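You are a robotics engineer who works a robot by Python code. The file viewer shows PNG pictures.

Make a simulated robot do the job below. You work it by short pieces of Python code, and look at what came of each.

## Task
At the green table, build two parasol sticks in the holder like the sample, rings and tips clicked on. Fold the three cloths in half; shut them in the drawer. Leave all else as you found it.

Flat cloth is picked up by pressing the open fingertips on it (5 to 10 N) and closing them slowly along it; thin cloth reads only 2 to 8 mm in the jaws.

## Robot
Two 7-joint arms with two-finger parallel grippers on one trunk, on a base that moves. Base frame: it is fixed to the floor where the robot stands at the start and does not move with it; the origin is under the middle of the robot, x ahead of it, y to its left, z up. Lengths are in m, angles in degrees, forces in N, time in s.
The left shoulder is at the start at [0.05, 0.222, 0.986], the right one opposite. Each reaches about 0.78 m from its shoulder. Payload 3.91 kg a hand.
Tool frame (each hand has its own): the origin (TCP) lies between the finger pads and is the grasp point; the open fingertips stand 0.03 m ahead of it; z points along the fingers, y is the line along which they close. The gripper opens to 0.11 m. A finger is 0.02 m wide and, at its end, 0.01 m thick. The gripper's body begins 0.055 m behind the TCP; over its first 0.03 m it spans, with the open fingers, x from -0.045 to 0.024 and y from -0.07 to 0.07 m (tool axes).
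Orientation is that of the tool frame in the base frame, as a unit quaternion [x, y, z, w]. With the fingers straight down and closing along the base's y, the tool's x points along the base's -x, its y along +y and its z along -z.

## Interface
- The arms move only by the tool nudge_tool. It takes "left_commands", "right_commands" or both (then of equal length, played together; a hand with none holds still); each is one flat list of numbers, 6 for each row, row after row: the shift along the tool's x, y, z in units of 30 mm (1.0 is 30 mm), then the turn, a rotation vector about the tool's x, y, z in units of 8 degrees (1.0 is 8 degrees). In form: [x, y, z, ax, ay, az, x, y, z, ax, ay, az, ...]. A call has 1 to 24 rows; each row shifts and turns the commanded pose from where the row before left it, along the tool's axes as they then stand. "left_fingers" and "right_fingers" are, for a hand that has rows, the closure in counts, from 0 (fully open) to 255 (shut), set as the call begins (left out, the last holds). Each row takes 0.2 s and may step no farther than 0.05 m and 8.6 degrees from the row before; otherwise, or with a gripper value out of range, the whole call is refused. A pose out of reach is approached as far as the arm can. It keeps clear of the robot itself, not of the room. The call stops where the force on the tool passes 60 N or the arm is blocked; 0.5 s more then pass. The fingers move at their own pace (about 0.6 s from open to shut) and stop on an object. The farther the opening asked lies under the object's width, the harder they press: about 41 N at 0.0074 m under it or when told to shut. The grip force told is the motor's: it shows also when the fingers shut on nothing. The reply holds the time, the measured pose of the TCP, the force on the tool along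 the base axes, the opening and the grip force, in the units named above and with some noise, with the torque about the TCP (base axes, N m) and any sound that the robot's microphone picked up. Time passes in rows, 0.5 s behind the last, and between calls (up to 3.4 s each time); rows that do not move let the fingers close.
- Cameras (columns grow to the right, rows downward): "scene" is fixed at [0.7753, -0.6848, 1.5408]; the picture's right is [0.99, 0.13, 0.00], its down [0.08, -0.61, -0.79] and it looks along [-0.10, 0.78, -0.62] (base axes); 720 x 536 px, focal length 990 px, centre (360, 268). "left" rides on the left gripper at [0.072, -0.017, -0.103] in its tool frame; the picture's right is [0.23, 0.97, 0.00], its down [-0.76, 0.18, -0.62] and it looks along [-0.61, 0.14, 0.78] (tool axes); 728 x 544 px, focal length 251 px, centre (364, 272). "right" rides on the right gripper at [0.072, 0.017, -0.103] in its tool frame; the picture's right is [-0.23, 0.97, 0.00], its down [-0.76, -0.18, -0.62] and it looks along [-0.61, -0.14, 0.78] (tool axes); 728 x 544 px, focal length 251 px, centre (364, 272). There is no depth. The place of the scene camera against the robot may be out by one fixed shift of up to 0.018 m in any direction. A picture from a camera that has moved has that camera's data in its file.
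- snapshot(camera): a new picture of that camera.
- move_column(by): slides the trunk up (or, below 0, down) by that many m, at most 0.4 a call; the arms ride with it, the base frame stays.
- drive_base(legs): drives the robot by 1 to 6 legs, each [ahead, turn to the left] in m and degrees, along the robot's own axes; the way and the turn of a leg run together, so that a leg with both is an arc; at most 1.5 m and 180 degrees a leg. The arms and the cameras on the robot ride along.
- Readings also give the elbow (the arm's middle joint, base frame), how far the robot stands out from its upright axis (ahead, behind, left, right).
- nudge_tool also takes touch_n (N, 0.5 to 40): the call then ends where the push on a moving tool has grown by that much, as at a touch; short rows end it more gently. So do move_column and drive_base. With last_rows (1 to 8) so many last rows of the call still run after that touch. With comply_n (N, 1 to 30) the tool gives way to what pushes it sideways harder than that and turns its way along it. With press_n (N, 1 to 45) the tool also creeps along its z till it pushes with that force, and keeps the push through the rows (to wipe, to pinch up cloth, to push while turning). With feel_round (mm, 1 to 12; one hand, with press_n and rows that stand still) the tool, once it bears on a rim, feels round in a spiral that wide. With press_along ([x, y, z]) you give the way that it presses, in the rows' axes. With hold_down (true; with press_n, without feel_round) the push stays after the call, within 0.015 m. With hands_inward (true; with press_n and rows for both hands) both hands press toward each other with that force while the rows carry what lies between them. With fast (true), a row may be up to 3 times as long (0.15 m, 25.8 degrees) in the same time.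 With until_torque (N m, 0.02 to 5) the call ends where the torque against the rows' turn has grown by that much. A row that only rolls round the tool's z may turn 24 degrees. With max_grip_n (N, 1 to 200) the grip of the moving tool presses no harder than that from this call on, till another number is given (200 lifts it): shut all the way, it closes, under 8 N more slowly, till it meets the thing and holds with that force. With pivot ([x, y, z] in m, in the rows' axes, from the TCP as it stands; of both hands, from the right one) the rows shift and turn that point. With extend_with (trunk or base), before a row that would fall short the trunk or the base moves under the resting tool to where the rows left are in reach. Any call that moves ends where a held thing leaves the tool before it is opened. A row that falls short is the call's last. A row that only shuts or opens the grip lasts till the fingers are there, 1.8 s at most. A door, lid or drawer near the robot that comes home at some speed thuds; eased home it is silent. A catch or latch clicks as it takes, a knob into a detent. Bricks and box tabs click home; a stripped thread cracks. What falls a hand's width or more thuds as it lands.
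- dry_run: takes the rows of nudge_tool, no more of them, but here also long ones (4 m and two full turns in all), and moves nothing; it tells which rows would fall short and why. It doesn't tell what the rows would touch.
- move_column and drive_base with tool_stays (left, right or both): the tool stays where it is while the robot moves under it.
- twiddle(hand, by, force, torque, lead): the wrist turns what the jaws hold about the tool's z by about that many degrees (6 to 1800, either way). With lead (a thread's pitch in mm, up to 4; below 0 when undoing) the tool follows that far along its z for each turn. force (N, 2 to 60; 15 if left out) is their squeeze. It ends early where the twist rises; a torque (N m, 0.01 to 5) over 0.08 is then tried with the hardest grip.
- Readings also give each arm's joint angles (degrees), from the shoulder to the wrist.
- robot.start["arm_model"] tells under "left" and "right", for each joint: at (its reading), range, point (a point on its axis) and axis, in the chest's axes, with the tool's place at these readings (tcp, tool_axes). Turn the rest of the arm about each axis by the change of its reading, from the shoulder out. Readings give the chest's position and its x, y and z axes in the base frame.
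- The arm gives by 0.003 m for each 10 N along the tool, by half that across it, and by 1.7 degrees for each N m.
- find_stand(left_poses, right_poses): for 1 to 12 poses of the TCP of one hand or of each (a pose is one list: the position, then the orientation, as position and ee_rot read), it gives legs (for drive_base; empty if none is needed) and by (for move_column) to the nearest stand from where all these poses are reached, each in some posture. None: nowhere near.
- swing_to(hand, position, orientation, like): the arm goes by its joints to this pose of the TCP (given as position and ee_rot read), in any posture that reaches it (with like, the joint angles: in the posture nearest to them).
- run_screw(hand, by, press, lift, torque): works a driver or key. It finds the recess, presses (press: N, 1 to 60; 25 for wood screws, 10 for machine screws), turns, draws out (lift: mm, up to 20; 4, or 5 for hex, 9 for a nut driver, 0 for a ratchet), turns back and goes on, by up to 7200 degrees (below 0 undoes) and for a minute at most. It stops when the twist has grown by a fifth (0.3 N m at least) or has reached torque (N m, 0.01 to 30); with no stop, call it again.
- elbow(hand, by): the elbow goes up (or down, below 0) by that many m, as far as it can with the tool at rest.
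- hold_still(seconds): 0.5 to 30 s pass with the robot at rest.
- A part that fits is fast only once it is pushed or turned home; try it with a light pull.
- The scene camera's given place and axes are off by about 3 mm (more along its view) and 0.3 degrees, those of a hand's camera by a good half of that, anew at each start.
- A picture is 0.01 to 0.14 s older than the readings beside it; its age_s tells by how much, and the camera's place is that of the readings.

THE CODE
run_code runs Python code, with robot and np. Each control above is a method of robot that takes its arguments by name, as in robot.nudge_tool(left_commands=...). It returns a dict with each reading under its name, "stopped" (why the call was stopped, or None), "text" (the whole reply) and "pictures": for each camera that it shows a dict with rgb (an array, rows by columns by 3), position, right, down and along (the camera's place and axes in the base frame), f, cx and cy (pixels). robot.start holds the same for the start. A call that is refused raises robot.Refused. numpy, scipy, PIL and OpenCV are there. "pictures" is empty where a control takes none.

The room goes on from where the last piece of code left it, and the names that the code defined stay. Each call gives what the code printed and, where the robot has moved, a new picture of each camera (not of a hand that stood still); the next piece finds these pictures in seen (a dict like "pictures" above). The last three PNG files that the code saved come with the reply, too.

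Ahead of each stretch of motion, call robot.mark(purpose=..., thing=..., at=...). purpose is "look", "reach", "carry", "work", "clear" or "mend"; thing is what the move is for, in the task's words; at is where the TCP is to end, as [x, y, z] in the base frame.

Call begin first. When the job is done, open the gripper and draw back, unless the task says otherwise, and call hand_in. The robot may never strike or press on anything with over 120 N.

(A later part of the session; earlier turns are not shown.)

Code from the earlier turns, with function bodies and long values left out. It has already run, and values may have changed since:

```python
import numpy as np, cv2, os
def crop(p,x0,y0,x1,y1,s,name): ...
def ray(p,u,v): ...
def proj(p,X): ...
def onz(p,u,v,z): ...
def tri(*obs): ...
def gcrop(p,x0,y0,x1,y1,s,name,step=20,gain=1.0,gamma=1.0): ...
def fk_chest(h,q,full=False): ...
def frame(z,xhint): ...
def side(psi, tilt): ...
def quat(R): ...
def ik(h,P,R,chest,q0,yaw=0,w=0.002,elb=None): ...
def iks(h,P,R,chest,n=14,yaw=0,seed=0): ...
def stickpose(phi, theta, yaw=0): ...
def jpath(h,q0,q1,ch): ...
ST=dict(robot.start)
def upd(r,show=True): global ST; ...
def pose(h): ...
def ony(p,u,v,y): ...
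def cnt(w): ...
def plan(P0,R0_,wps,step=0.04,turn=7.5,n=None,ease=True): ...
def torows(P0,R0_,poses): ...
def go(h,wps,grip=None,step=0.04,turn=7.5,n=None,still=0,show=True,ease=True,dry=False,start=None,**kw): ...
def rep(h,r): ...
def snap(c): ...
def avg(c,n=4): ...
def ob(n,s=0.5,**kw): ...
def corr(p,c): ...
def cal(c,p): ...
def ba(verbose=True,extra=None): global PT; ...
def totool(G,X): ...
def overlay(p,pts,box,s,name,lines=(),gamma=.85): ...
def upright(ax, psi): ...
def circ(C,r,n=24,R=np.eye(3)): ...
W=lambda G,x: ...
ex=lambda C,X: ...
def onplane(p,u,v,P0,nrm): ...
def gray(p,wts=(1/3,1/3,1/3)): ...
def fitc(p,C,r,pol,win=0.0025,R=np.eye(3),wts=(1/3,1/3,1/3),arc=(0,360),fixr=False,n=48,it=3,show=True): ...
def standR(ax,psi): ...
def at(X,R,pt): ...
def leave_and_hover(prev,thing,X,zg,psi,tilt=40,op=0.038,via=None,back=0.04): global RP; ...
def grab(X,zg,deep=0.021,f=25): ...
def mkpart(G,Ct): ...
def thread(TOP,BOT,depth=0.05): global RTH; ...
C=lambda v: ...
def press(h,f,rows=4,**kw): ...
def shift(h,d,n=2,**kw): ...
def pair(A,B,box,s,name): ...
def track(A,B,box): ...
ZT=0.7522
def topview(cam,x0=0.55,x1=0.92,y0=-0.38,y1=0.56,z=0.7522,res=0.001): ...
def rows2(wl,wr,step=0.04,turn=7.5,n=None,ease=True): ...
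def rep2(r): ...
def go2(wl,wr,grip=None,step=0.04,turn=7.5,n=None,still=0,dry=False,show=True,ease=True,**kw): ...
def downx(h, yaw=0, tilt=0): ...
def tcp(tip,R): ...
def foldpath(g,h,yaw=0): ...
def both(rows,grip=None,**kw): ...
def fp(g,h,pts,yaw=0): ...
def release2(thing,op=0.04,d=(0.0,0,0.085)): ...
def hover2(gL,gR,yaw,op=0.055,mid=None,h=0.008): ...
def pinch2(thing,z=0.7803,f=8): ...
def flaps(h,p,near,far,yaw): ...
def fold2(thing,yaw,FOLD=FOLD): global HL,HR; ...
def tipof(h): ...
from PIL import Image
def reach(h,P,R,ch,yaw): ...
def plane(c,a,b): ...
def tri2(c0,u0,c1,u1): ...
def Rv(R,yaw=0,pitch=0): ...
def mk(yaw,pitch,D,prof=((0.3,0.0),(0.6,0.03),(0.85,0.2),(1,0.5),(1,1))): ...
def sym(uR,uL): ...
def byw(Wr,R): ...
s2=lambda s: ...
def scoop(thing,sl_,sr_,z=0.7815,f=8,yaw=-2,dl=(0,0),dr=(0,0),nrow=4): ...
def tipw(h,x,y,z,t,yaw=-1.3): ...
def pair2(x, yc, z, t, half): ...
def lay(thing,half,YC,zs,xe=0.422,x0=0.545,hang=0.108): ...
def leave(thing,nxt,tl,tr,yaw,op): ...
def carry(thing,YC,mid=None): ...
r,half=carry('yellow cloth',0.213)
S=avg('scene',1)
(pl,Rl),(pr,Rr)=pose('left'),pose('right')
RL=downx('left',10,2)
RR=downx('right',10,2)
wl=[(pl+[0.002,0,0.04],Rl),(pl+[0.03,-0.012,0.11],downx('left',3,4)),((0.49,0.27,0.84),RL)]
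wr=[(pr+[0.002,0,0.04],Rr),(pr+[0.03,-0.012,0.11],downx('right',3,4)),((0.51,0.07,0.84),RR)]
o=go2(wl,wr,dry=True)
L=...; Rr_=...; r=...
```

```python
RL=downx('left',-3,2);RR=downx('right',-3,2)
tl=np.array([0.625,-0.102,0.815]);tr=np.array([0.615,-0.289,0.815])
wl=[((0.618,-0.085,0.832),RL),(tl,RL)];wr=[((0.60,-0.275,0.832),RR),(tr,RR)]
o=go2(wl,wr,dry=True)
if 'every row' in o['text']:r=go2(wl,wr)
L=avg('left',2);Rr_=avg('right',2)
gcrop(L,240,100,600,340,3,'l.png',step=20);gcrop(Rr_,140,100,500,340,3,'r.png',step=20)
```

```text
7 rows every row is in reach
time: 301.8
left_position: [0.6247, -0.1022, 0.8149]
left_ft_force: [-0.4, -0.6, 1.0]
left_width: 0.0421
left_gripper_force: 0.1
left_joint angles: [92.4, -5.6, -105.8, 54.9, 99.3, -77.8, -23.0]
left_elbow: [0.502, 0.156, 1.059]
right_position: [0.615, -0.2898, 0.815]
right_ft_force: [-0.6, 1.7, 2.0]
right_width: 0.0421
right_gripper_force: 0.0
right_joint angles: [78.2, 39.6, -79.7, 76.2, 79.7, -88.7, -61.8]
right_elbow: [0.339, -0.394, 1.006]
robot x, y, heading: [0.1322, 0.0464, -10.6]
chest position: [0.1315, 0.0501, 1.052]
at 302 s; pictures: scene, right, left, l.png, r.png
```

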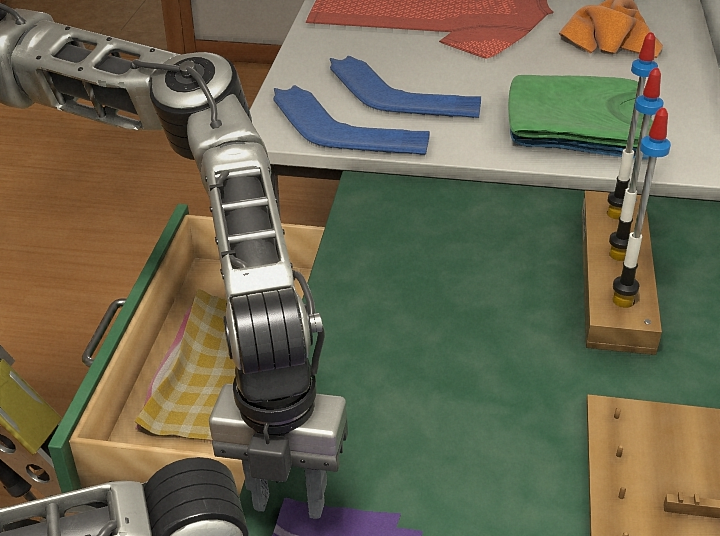

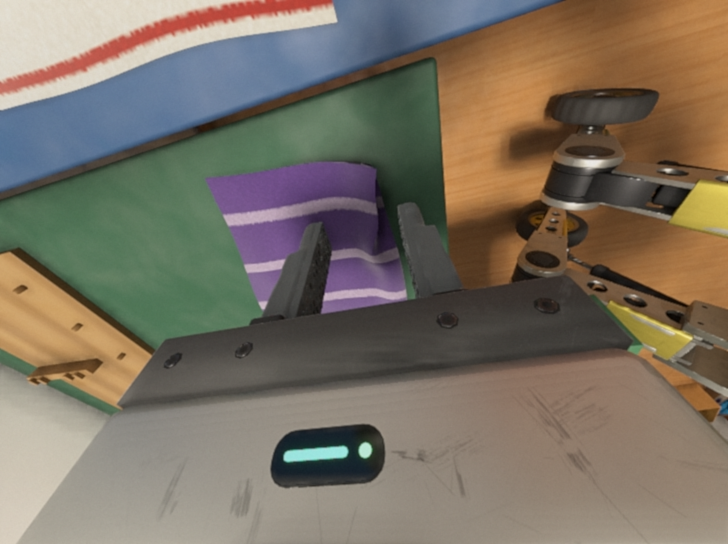

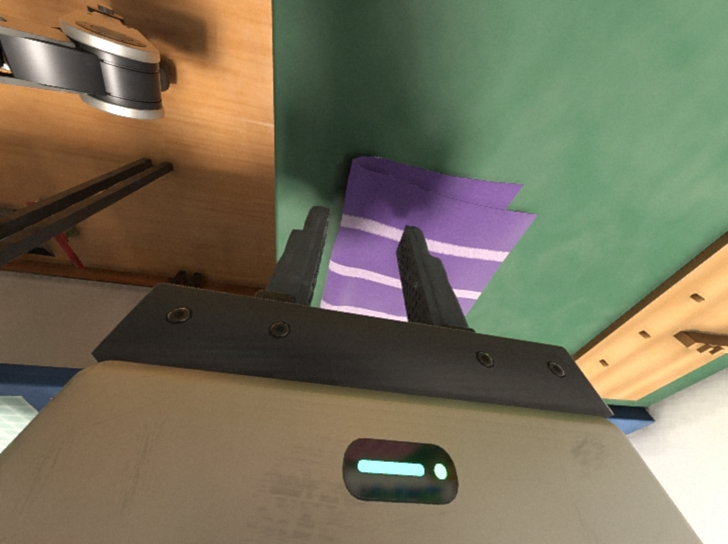

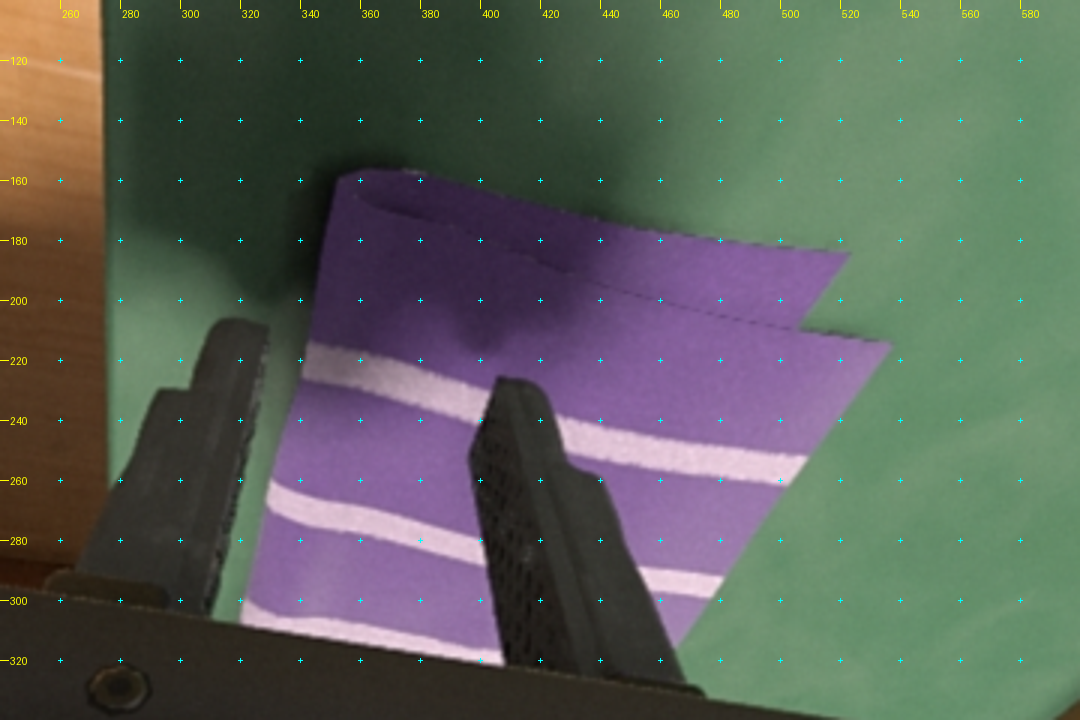

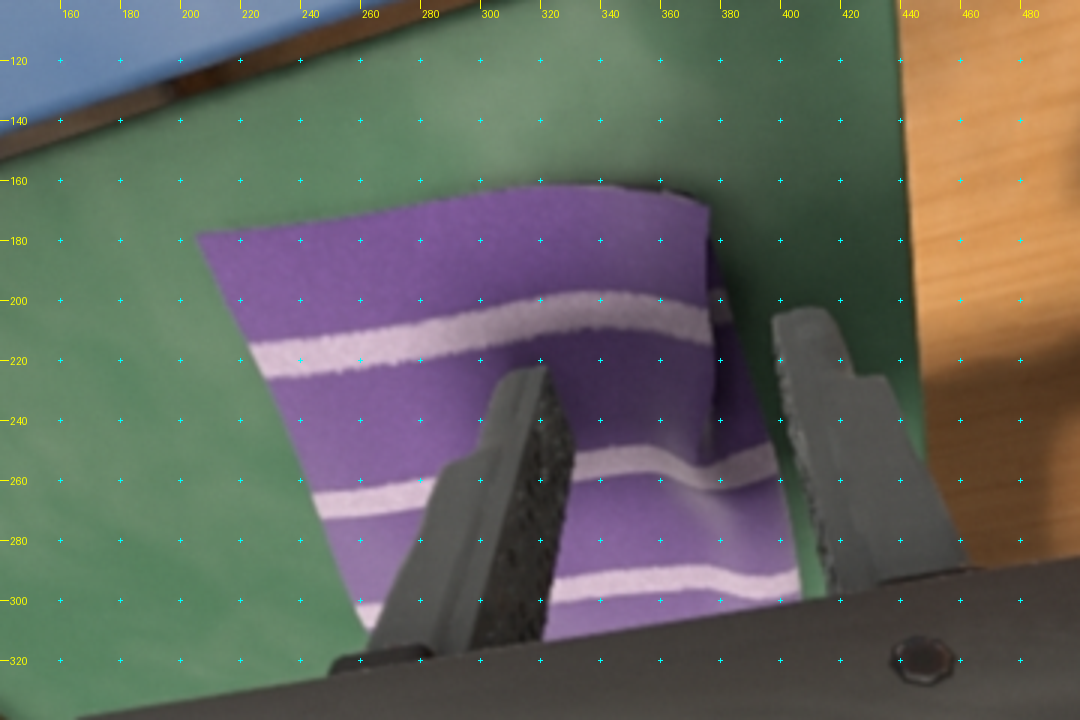

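```python
CL=cal('left',L);CR=cal('right',Rr_)
cL=onz(CL,344,203,0.758);cR=onz(CR,384,207,0.757)
gL=cL[0]-0.002-(tipof('left')[0]-0.021);gR=cR[0]-(tipof('right')[0]-0.021);print(cL,cR,gL,gR)
r=scoop('purple cloth',0.001,0.018,f=7,yaw=-3,dl=(gL-0.008,-0.004),dr=(gR-0.008,0),nrow=9)
if r is not None and max(ST['left_width'],ST['right_width'])>0.006:
    r=both(1,grip=255,max_grip_n=14)
L=avg('left',2);Rr_=avg('right',2)
gcrop(L,280,120,600,320,3,'l.png',step=20);gcrop(Rr_,160,120,480,320,3,'r.png',step=20)
```

```text
[ 0.614 -0.099  0.758] [ 0.603 -0.287  0.757] 0.007077919341404892 0.008479029886807266
time: 304.2
left_position: [0.6236, -0.1073, 0.7808]
left_ft_force: [0.2, 2.1, 9.2]
left_mean force: [0.16, 1.64, 3.95]
left_width: 0.0421
left_gripper_force: 0.7
left_joint angles: [88.0, -7.6, -106.8, 51.3, 97.1, -75.1, -23.9]
left_elbow: [0.498, 0.147, 1.037]
right_position: [0.6154, -0.2893, 0.781]
right_ft_force: [1.4, 0.7, 6.5]
right_mean force: [1.44, 0.99, 3.95]
right_width: 0.0421
right_gripper_force: 0.2
right_joint angles: [75.6, 38.7, -82.2, 74.3, 78.7, -84.0, -62.2]
right_elbow: [0.34, -0.39, 0.995]
robot x, y, heading: [0.1322, 0.0463, -10.6]
chest position: [0.1306, 0.0505, 1.0532]
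time: 307.1
left_position: [0.6252, -0.1077, 0.7809]
left_ft_force: [1.2, 2.4, 8.0]
left_mean force: [0.95, 0.08, 7.77]
left_width: 0.0113
left_gripper_force: 4.7
left_joint angles: [87.9, -7.7, -106.6, 50.9, 96.6, -75.2, -23.8]
left_elbow: [0.498, 0.146, 1.037]
right_position: [0.6333, -0.29, 0.7821]
right_ft_force: [-1.4, 1.6, 7.0]
right_mean force: [-0.65, 1.68, 6.77]
right_width: 0.0035
right_gripper_force: 13.8
right_joint angles: [76.1, 35.4, -81.7, 68.3, 78.6, -83.9, -65.0]
right_elbow: [0.352, -0.378, 0.995]
robot x, y, heading: [0.1322, 0.0463, -10.6]
chest position: [0.1307, 0.0504, 1.0529]
time: 307.6
left_position: [0.6253, -0.1076, 0.7809]
left_ft_force: [-0.4, 0.4, 7.5]
left_mean force: [-0.41, 0.38, 7.66]
left_width: 0.0101
left_gripper_force: 14.6
left_joint angles: [87.8, -7.6, -106.5, 50.9, 96.8, -75.2, -24.0]
left_elbow: [0.498, 0.147, 1.036]
right_position: [0.6333, -0.2901, 0.7821]
right_ft_force: [-1.5, 1.8, 7.0]
right_mean force: [-1.37, 1.85, 6.95]
right_width: 0.0035
right_gripper_force: 13.2
right_joint angles: [76.1, 35.4, -81.7, 68.3, 78.6, -83.9, -65.1]
right_elbow: [0.352, -0.378, 0.995]
robot x, y, heading: [0.1322, 0.0463, -10.6]
chest position: [0.1306, 0.0503, 1.0529]
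at 308 s; pictures: scene, right, left, l.png, r.png
```

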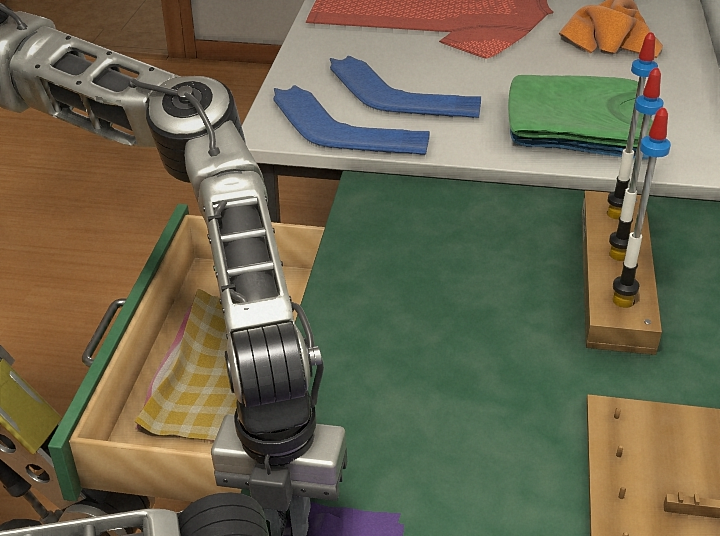

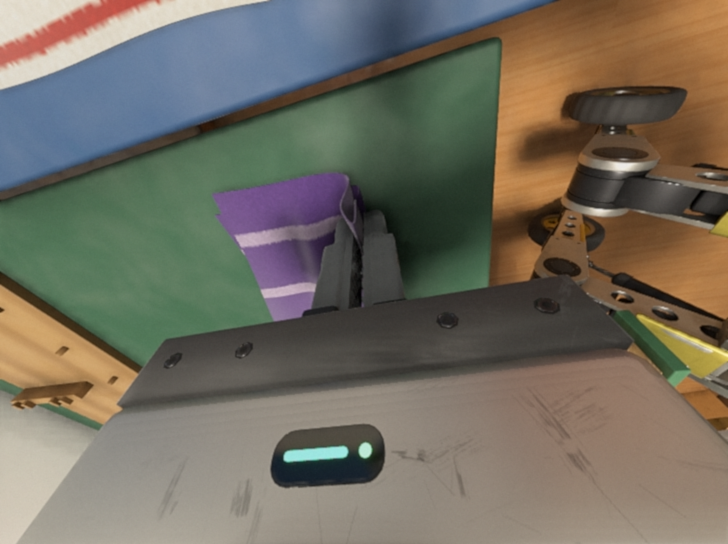

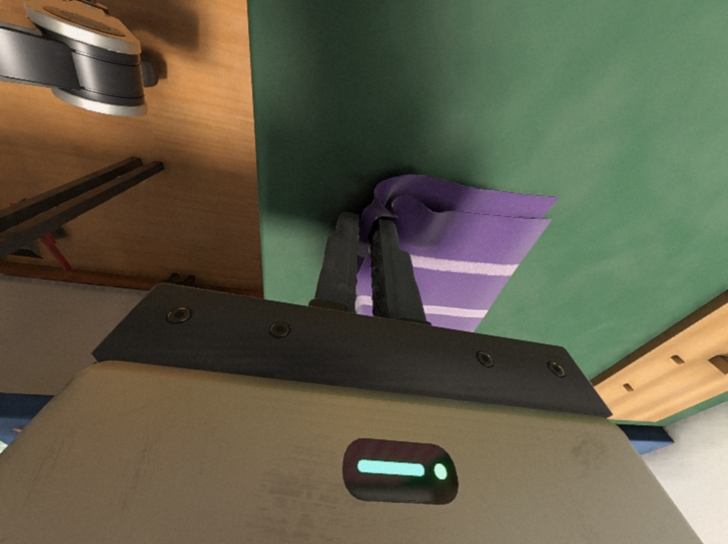

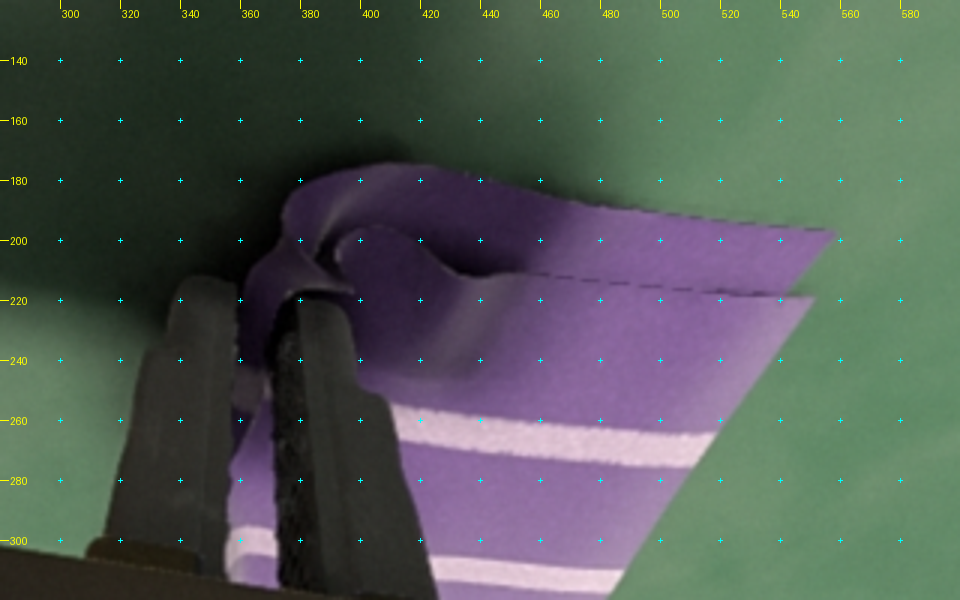

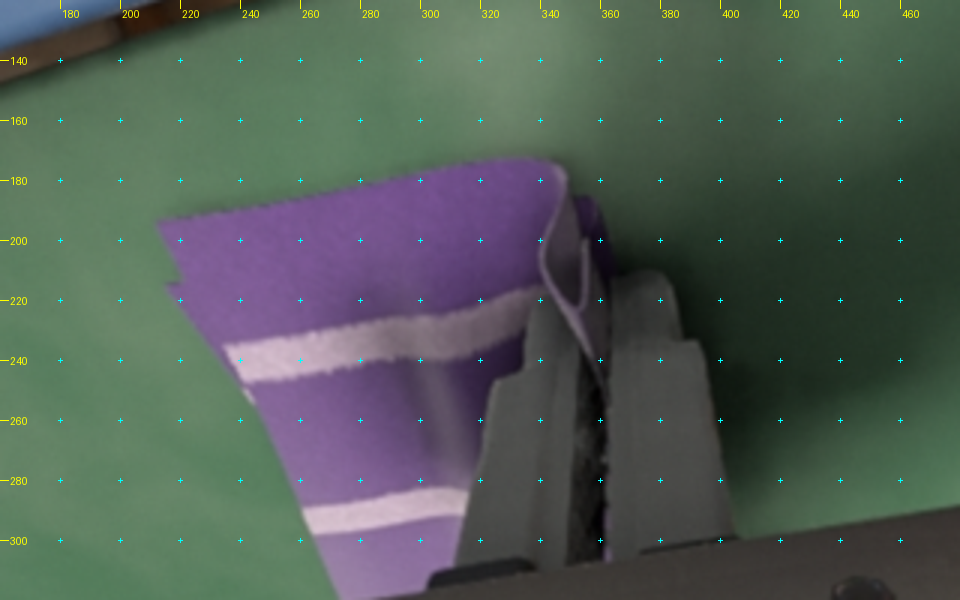

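```python
r=both(2,grip=255,max_grip_n=22)
L=avg('left',3);gcrop(L,300,150,480,320,6,'l.png',step=20,gamma=0.6)
```

```text
time: 308.6
left_position: [0.624, -0.1084, 0.7811]
left_ft_force: [-1.7, 0.3, 7.1]
left_mean force: [-1.52, 0.02, 7.75]
left_width: 0.007
left_gripper_force: 25.6
left_joint angles: [87.9, -7.6, -106.5, 51.2, 96.7, -75.1, -23.7]
left_elbow: [0.498, 0.147, 1.036]
right_position: [0.6334, -0.2898, 0.7815]
right_ft_force: [-1.9, 2.6, 6.9]
right_mean force: [-1.28, 2.35, 6.39]
right_width: 0.0023
right_gripper_force: 20.9
right_joint angles: [76.1, 35.2, -81.7, 68.1, 78.6, -84.0, -65.2]
right_elbow: [0.353, -0.377, 0.9949]
robot x, y, heading: [0.1322, 0.0464, -10.6]
chest position: [0.1305, 0.0504, 1.0529]
at 309 s; pictures: scene, left, l.png
```

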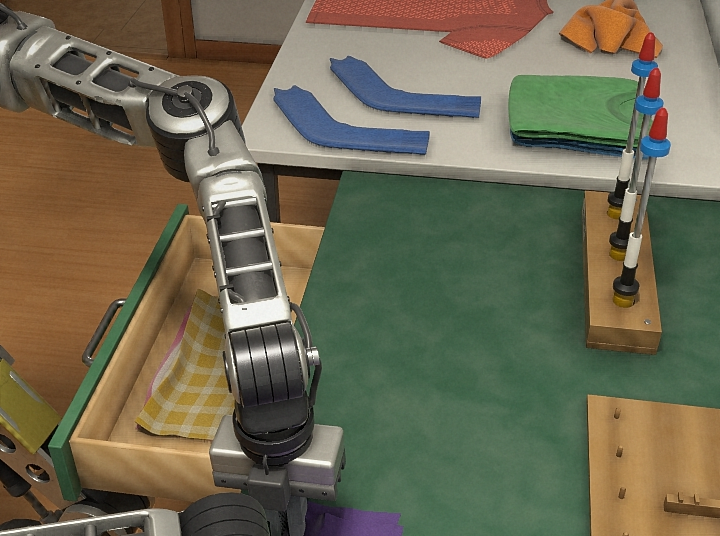

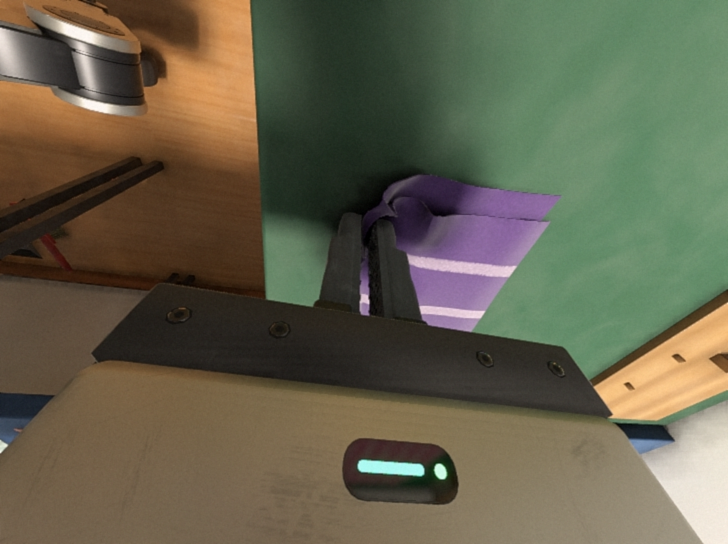

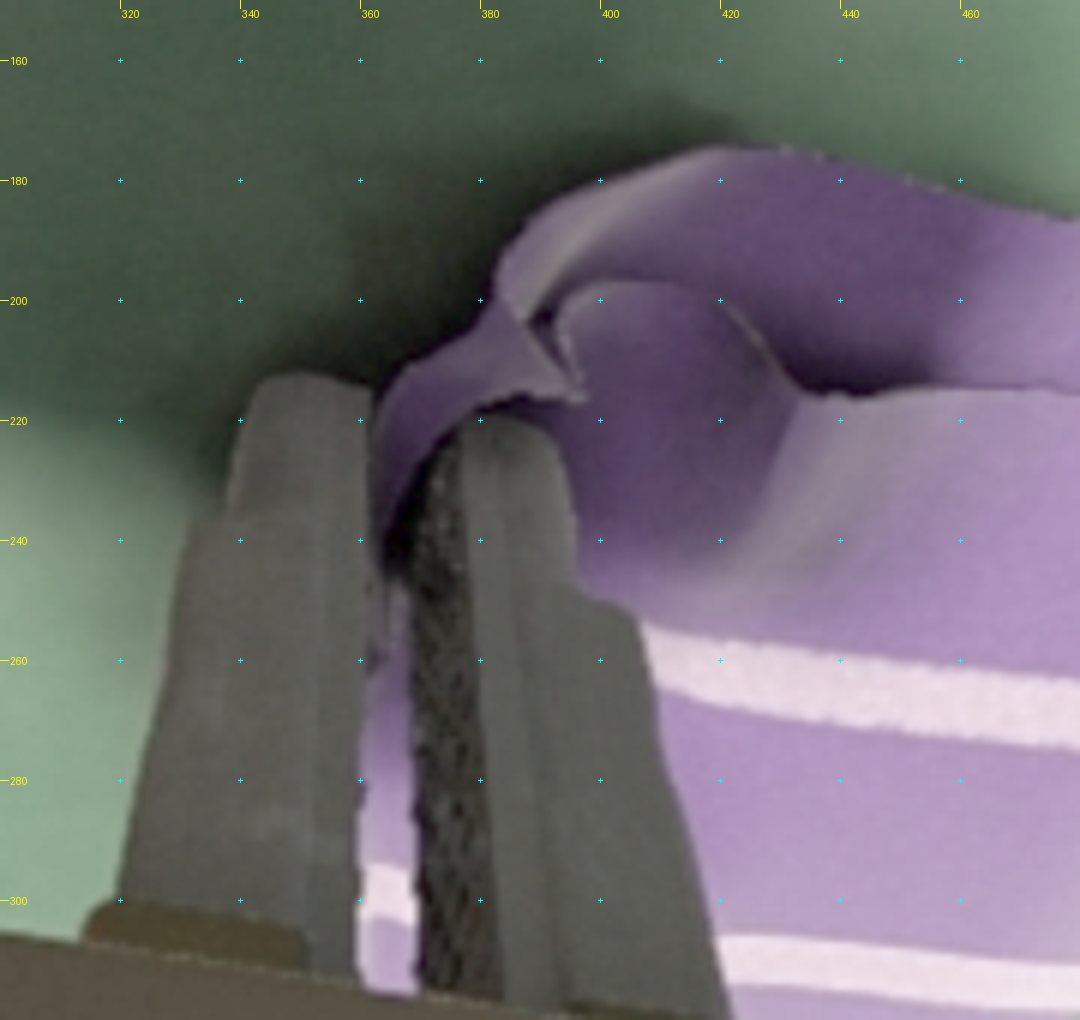

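```python
gl,gr=tipof('left'),tipof('right')
robot.mark(purpose='carry',thing='purple cloth',at=list(pair2(0.43,0.21,0.67,7,0.092)[1][0]))
r=go2([tipw('left',gl[0],gl[1],ZT+0.045,2,-2)],[tipw('right',gr[0]-0.002,gr[1],ZT+0.045,2,-2)],step=0.014,grip=255,max_grip_n=22)
L=avg('left',2);Rr_=avg('right',2)
gcrop(L,280,120,600,320,3,'l.png',step=20,gamma=0.7);gcrop(Rr_,160,120,480,320,3,'r.png',step=20)
```

```text
time: 310.3
left_position: [0.6255, -0.1076, 0.8229]
left_ft_force: [-0.8, 0.0, -0.2]
left_width: 0.0066
left_gripper_force: 24.3
left_joint angles: [91.8, -6.8, -103.3, 52.5, 98.1, -80.1, -22.8]
left_elbow: [0.5, 0.15, 1.058]
right_position: [0.6319, -0.2902, 0.8236]
right_ft_force: [1.6, 1.5, -0.9]
right_width: 0.0023
right_gripper_force: 20.9
right_joint angles: [79.8, 36.3, -79.9, 70.4, 80.2, -89.4, -65.8]
right_elbow: [0.352, -0.382, 1.012]
robot x, y, heading: [0.1322, 0.0463, -10.6]
chest position: [0.1315, 0.05, 1.0528]
at 310 s; pictures: scene, right, left, l.png, r.png
```

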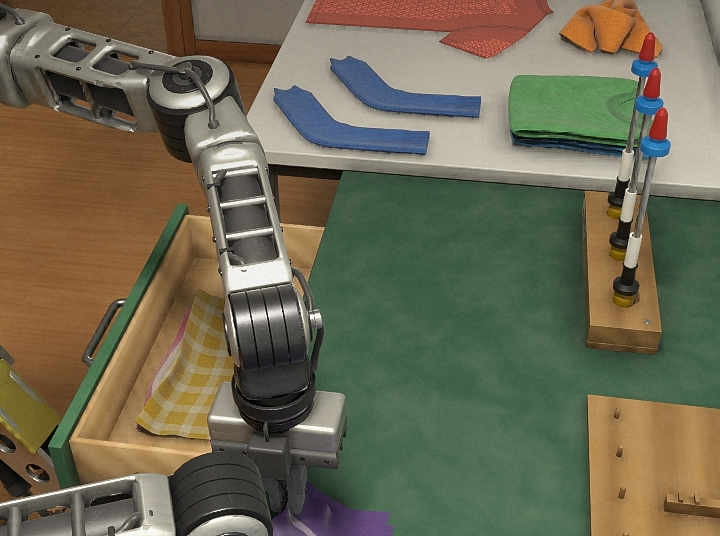

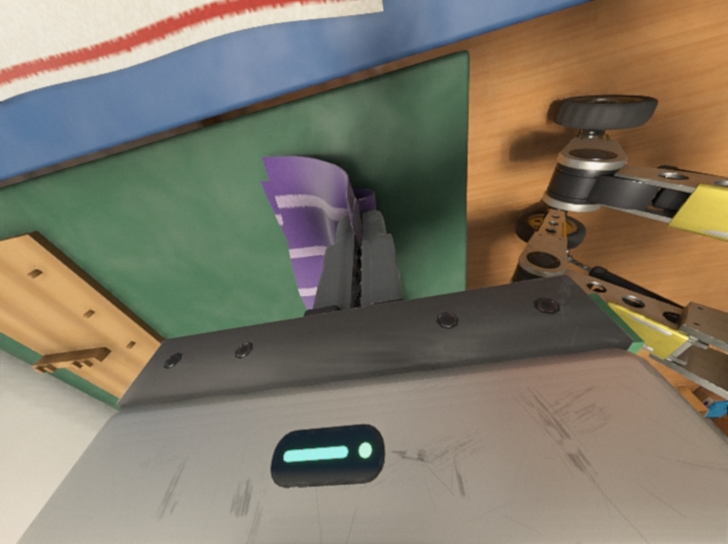

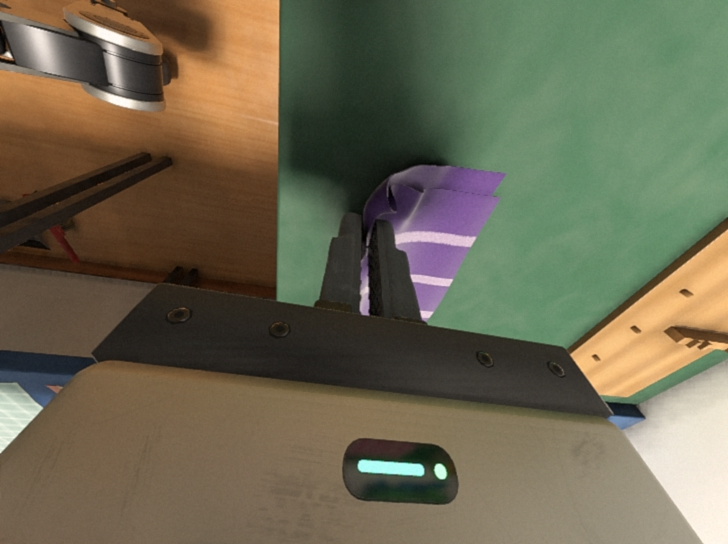

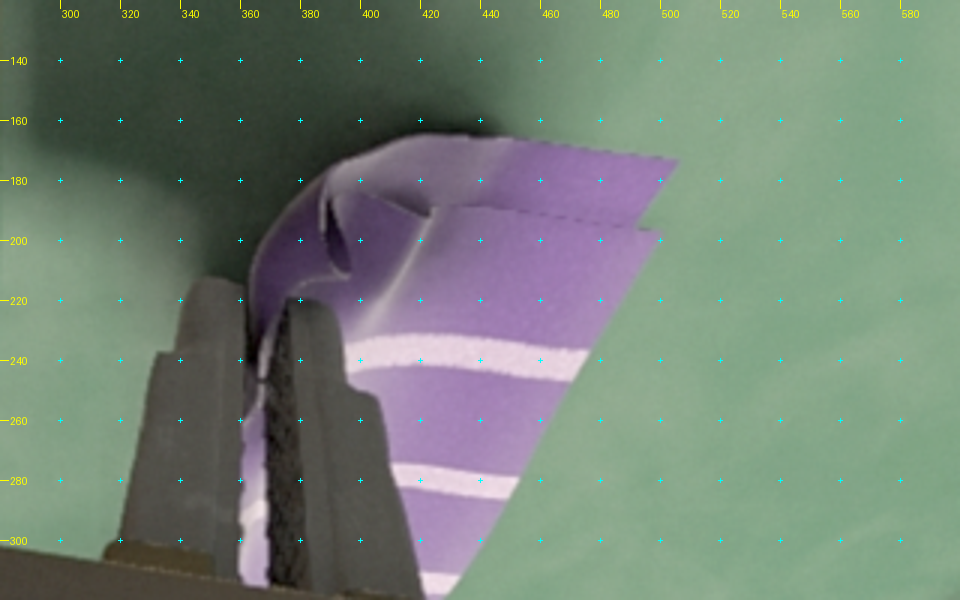

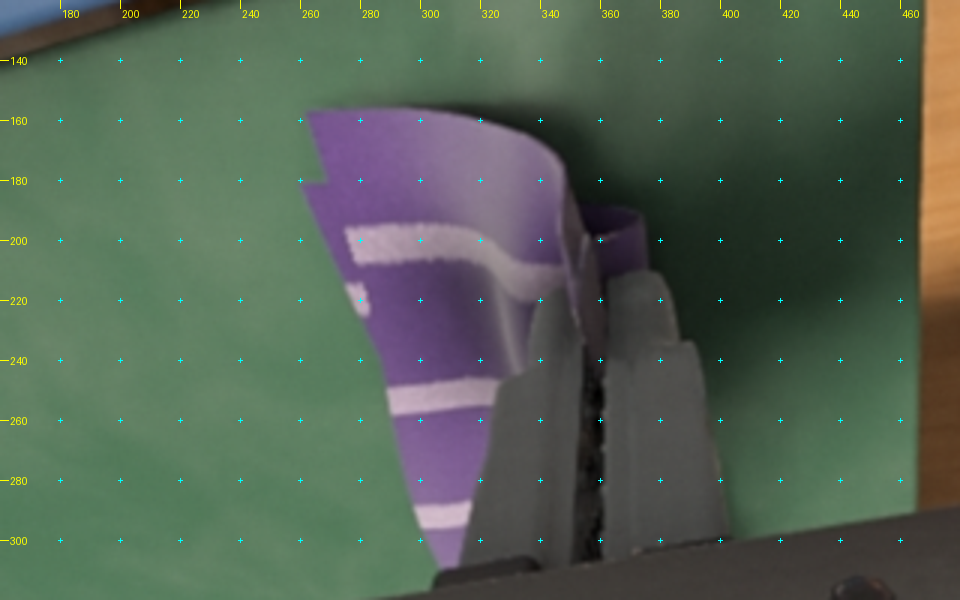

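```python
gl,gr=tipof('left'),tipof('right');half=np.linalg.norm((gl-gr)[:2])/2;yc=(gl[1]+gr[1])/2;YC=0.213
wl=[tipw('left',gl[0]-0.002,gl[1],ZT+0.10,2)];wr=[tipw('right',gr[0]-0.010,gr[1],ZT+0.10,2)]
for x,y,z,t in[(0.612,yc+0.03,ZT+0.158,2),(0.595,0.02,ZT+0.16,2),(0.56,0.17,ZT+0.155,2),(0.549,YC,ZT+0.13,3)]:
    a,b=pair2(x,y,z,t,half);wl.append(a);wr.append(b)
o=go2(wl,wr,step=0.024,dry=True)
if 'every row' in o['text']:
    r=go2(wl,wr,step=0.024,grip=255,max_grip_n=22)
    L=avg('left',2);Rr_=avg('right',2);S=avg('scene',2)
    gcrop(L,260,80,520,320,3,'l.png',step=20,gamma=0.7);gcrop(Rr_,220,80,480,320,3,'r.png',step=20,gamma=0.7);gcrop(S,140,120,420,460,3,'s.png',step=20)
```

```text
23 rows every row is in reach
time: 315.4
left_position: [0.5481, 0.3042, 0.9112]
left_ft_force: [-0.1, 0.0, 0.5]
left_width: 0.0066
left_gripper_force: 24.0
left_joint angles: [110.2, 77.7, -102.3, 121.1, 95.3, -92.4, -37.3]
left_elbow: [0.354, 0.526, 1.077]
right_position: [0.5464, 0.1219, 0.9108]
right_ft_force: [0.4, 0.4, 0.2]
right_width: 0.0023
right_gripper_force: 21.3
right_joint angles: [90.4, -13.6, -80.8, 70.5, 84.4, -98.2, -15.8]
right_elbow: [0.435, -0.144, 1.058]
robot x, y, heading: [0.1322, 0.0463, -10.6]
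chest position: [0.1315, 0.0499, 1.0526]
at 316 s; pictures: scene, right, left, l.png, r.png, s.png
```

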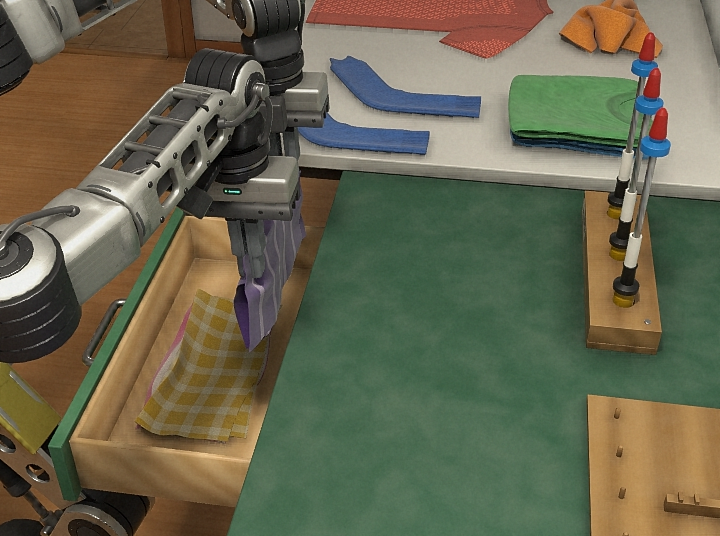

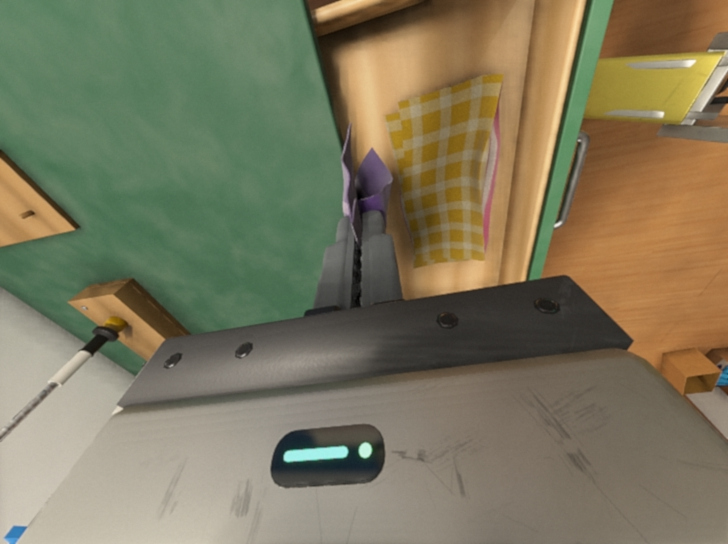

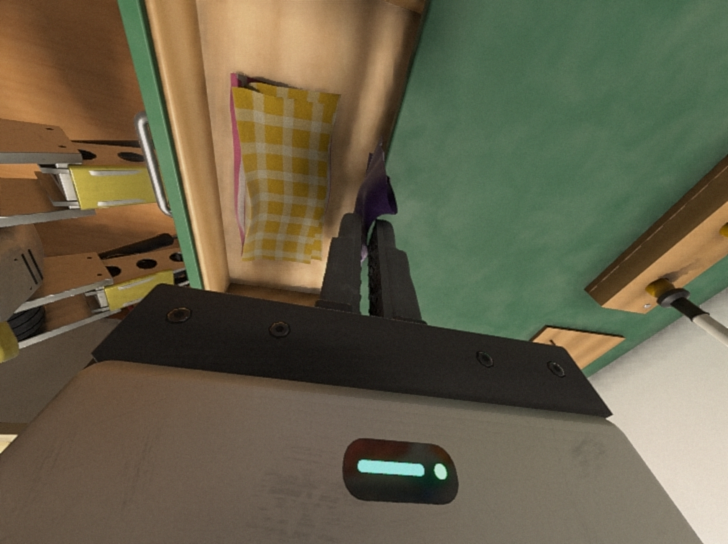

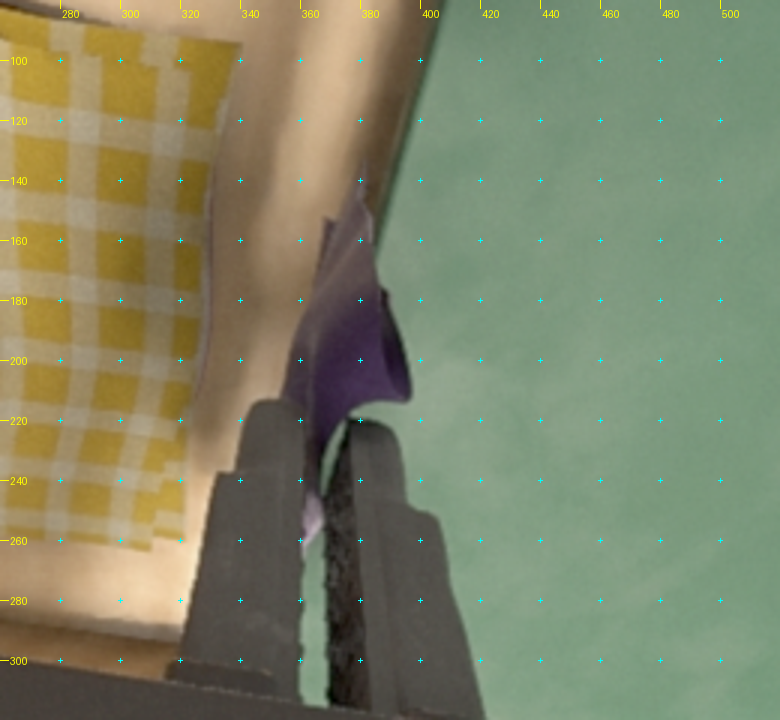

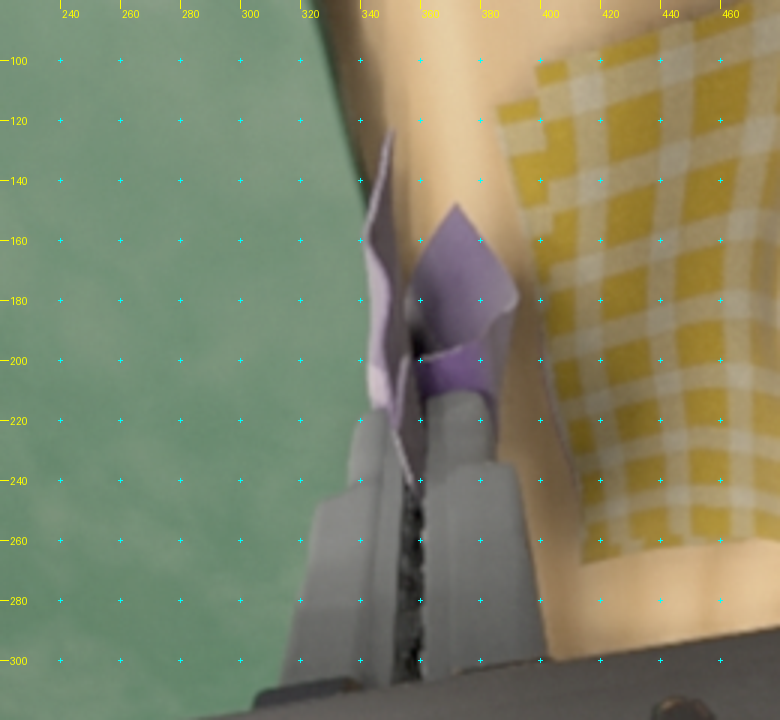

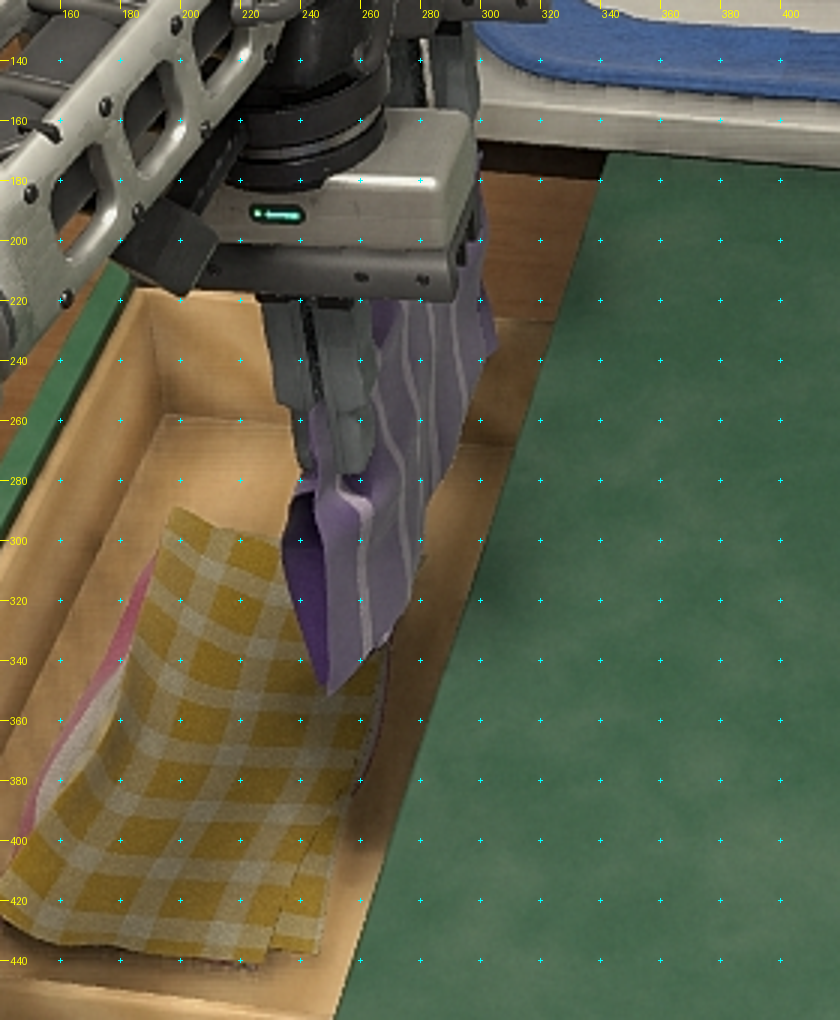

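```python
CS=cal('scene',S);CL=cal('left',L);CR=cal('right',Rr_)
print(tipof('left'),tipof('right'))
print('right top corner',tri((CR,350.5,122),(CS,250,352)))
print('right bottom corner',tri((CR,372,147),(CS,249,351)))
print('left corner a',tri((CL,381.5,132),(CS,305,236)),' b',tri((CL,369,152),(CS,305,236)))
def laypts(half,YC,zs,xe,x0,hang):
    pts=[(x0+0.001,hang+0.06,3),(x0-0.002,hang,4),(x0-0.036,hang*0.70,5),(x0-0.074,hang*0.40,6),(xe+0.02,0.022,7),(xe,0.017,7)]
    return [list(z) for z in zip(*[pair2(x,YC,zs+dz,t,half) for x,dz,t in pts])]
for YC_ in(0.213,0.2):
    wl,wr=laypts(half,YC_,0.654,0.42,0.546,0.112);go2(wl,wr,step=0.016,dry=True)
    print([round(reach('left',P,R,ST['chest position'],-10.6),3) for P,R in wl])
```

```text
[0.55  0.304 0.881] [0.548 0.122 0.881]
right top corner (array([0.549, 0.076, 0.809]), [array([ 0.1, -0.1]), array([ 0.1, -0. ])])
right bottom corner (array([0.54 , 0.1  , 0.786]), [array([-0.5,  0.4]), array([-0.4,  0.1])])
left corner a (array([0.562, 0.34 , 0.773]), [array([-1.6,  0.1]), array([ 1. , -0.2])])  b (array([0.56 , 0.326, 0.782]), [array([ 4.9, -0.2]), array([-3.2,  0.4])])
19 rows every row is in reach
[np.float64(0.319), np.float64(0.32), np.float64(0.293), np.float64(0.27), np.float64(0.254), np.float64(0.243)]
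19 rows every row is in reach
[np.float64(0.317), np.float64(0.318), np.float64(0.291), np.float64(0.268), np.float64(0.252), np.float64(0.24)]
at 316 s; pictures: scene
```

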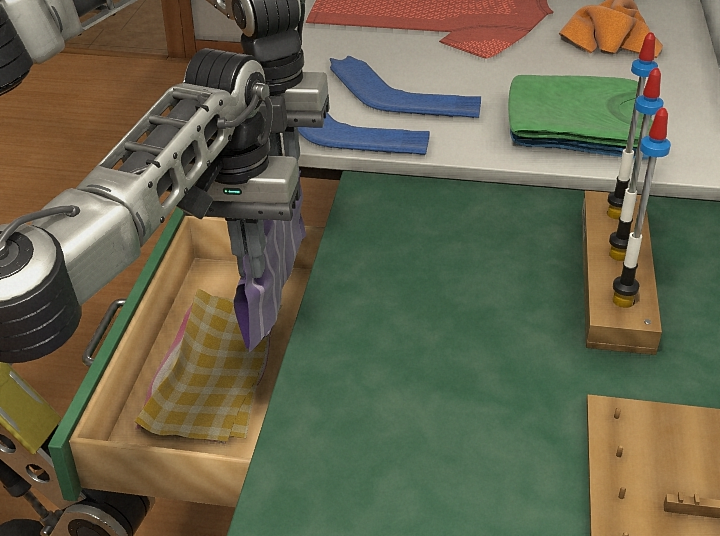

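```python
yl,yr=0.304,0.1225
wl=[tipw('left',x,yl,z,t) for x,z,t in[(0.548,0.83,3),(0.544,0.762,4),(0.509,0.730,5),(0.471,0.698,6),(0.441,0.679,7),(0.423,0.674,7)]]
wr=[tipw('right',x,yr+dy,z,t) for x,dy,z,t in[(0.537,0.0,0.83,3),(0.522,0.001,0.762,4),(0.503,0.002,0.728,5),(0.474,0.001,0.698,6),(0.449,0,0.679,7),(0.435,0,0.674,7)]]
o=go2(wl,wr,step=0.016,dry=True)
if 'every row' in o['text']:
    robot.mark(purpose='carry',thing='purple cloth',at=list(wr[-1][0]))
    r=go2(wl,wr,step=0.016)
    L=avg('left',2);Rr_=avg('right',2);S=avg('scene',2)
    gcrop(L,240,100,600,340,3,'l.png',step=20,gamma=0.7);gcrop(Rr_,140,100,500,340,3,'r.png',step=20,gamma=0.7);gcrop(S,100,240,320,480,4,'s.png',step=20)
```

```text
19 rows every row is in reach
time: 320.2
left_position: [0.4191, 0.3049, 0.7037]
left_ft_force: [-0.9, 0.5, 1.6]
left_width: 0.0066
left_gripper_force: 24.0
left_joint angles: [75.6, 85.8, -121.3, 139.4, 43.8, -61.4, -13.2]
left_elbow: [0.313, 0.543, 1.033]
right_position: [0.4319, 0.1224, 0.7034]
right_ft_force: [0.2, 0.4, 0.3]
right_width: 0.0023
right_gripper_force: 21.1
right_joint angles: [69.2, -9.6, -104.3, 92.1, 62.0, -81.5, 7.5]
right_elbow: [0.417, -0.161, 0.946]
robot x, y, heading: [0.1322, 0.0463, -10.6]
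chest position: [0.1315, 0.0501, 1.0532]
at 320 s; pictures: scene, right, left, l.png, r.png, s.png
```

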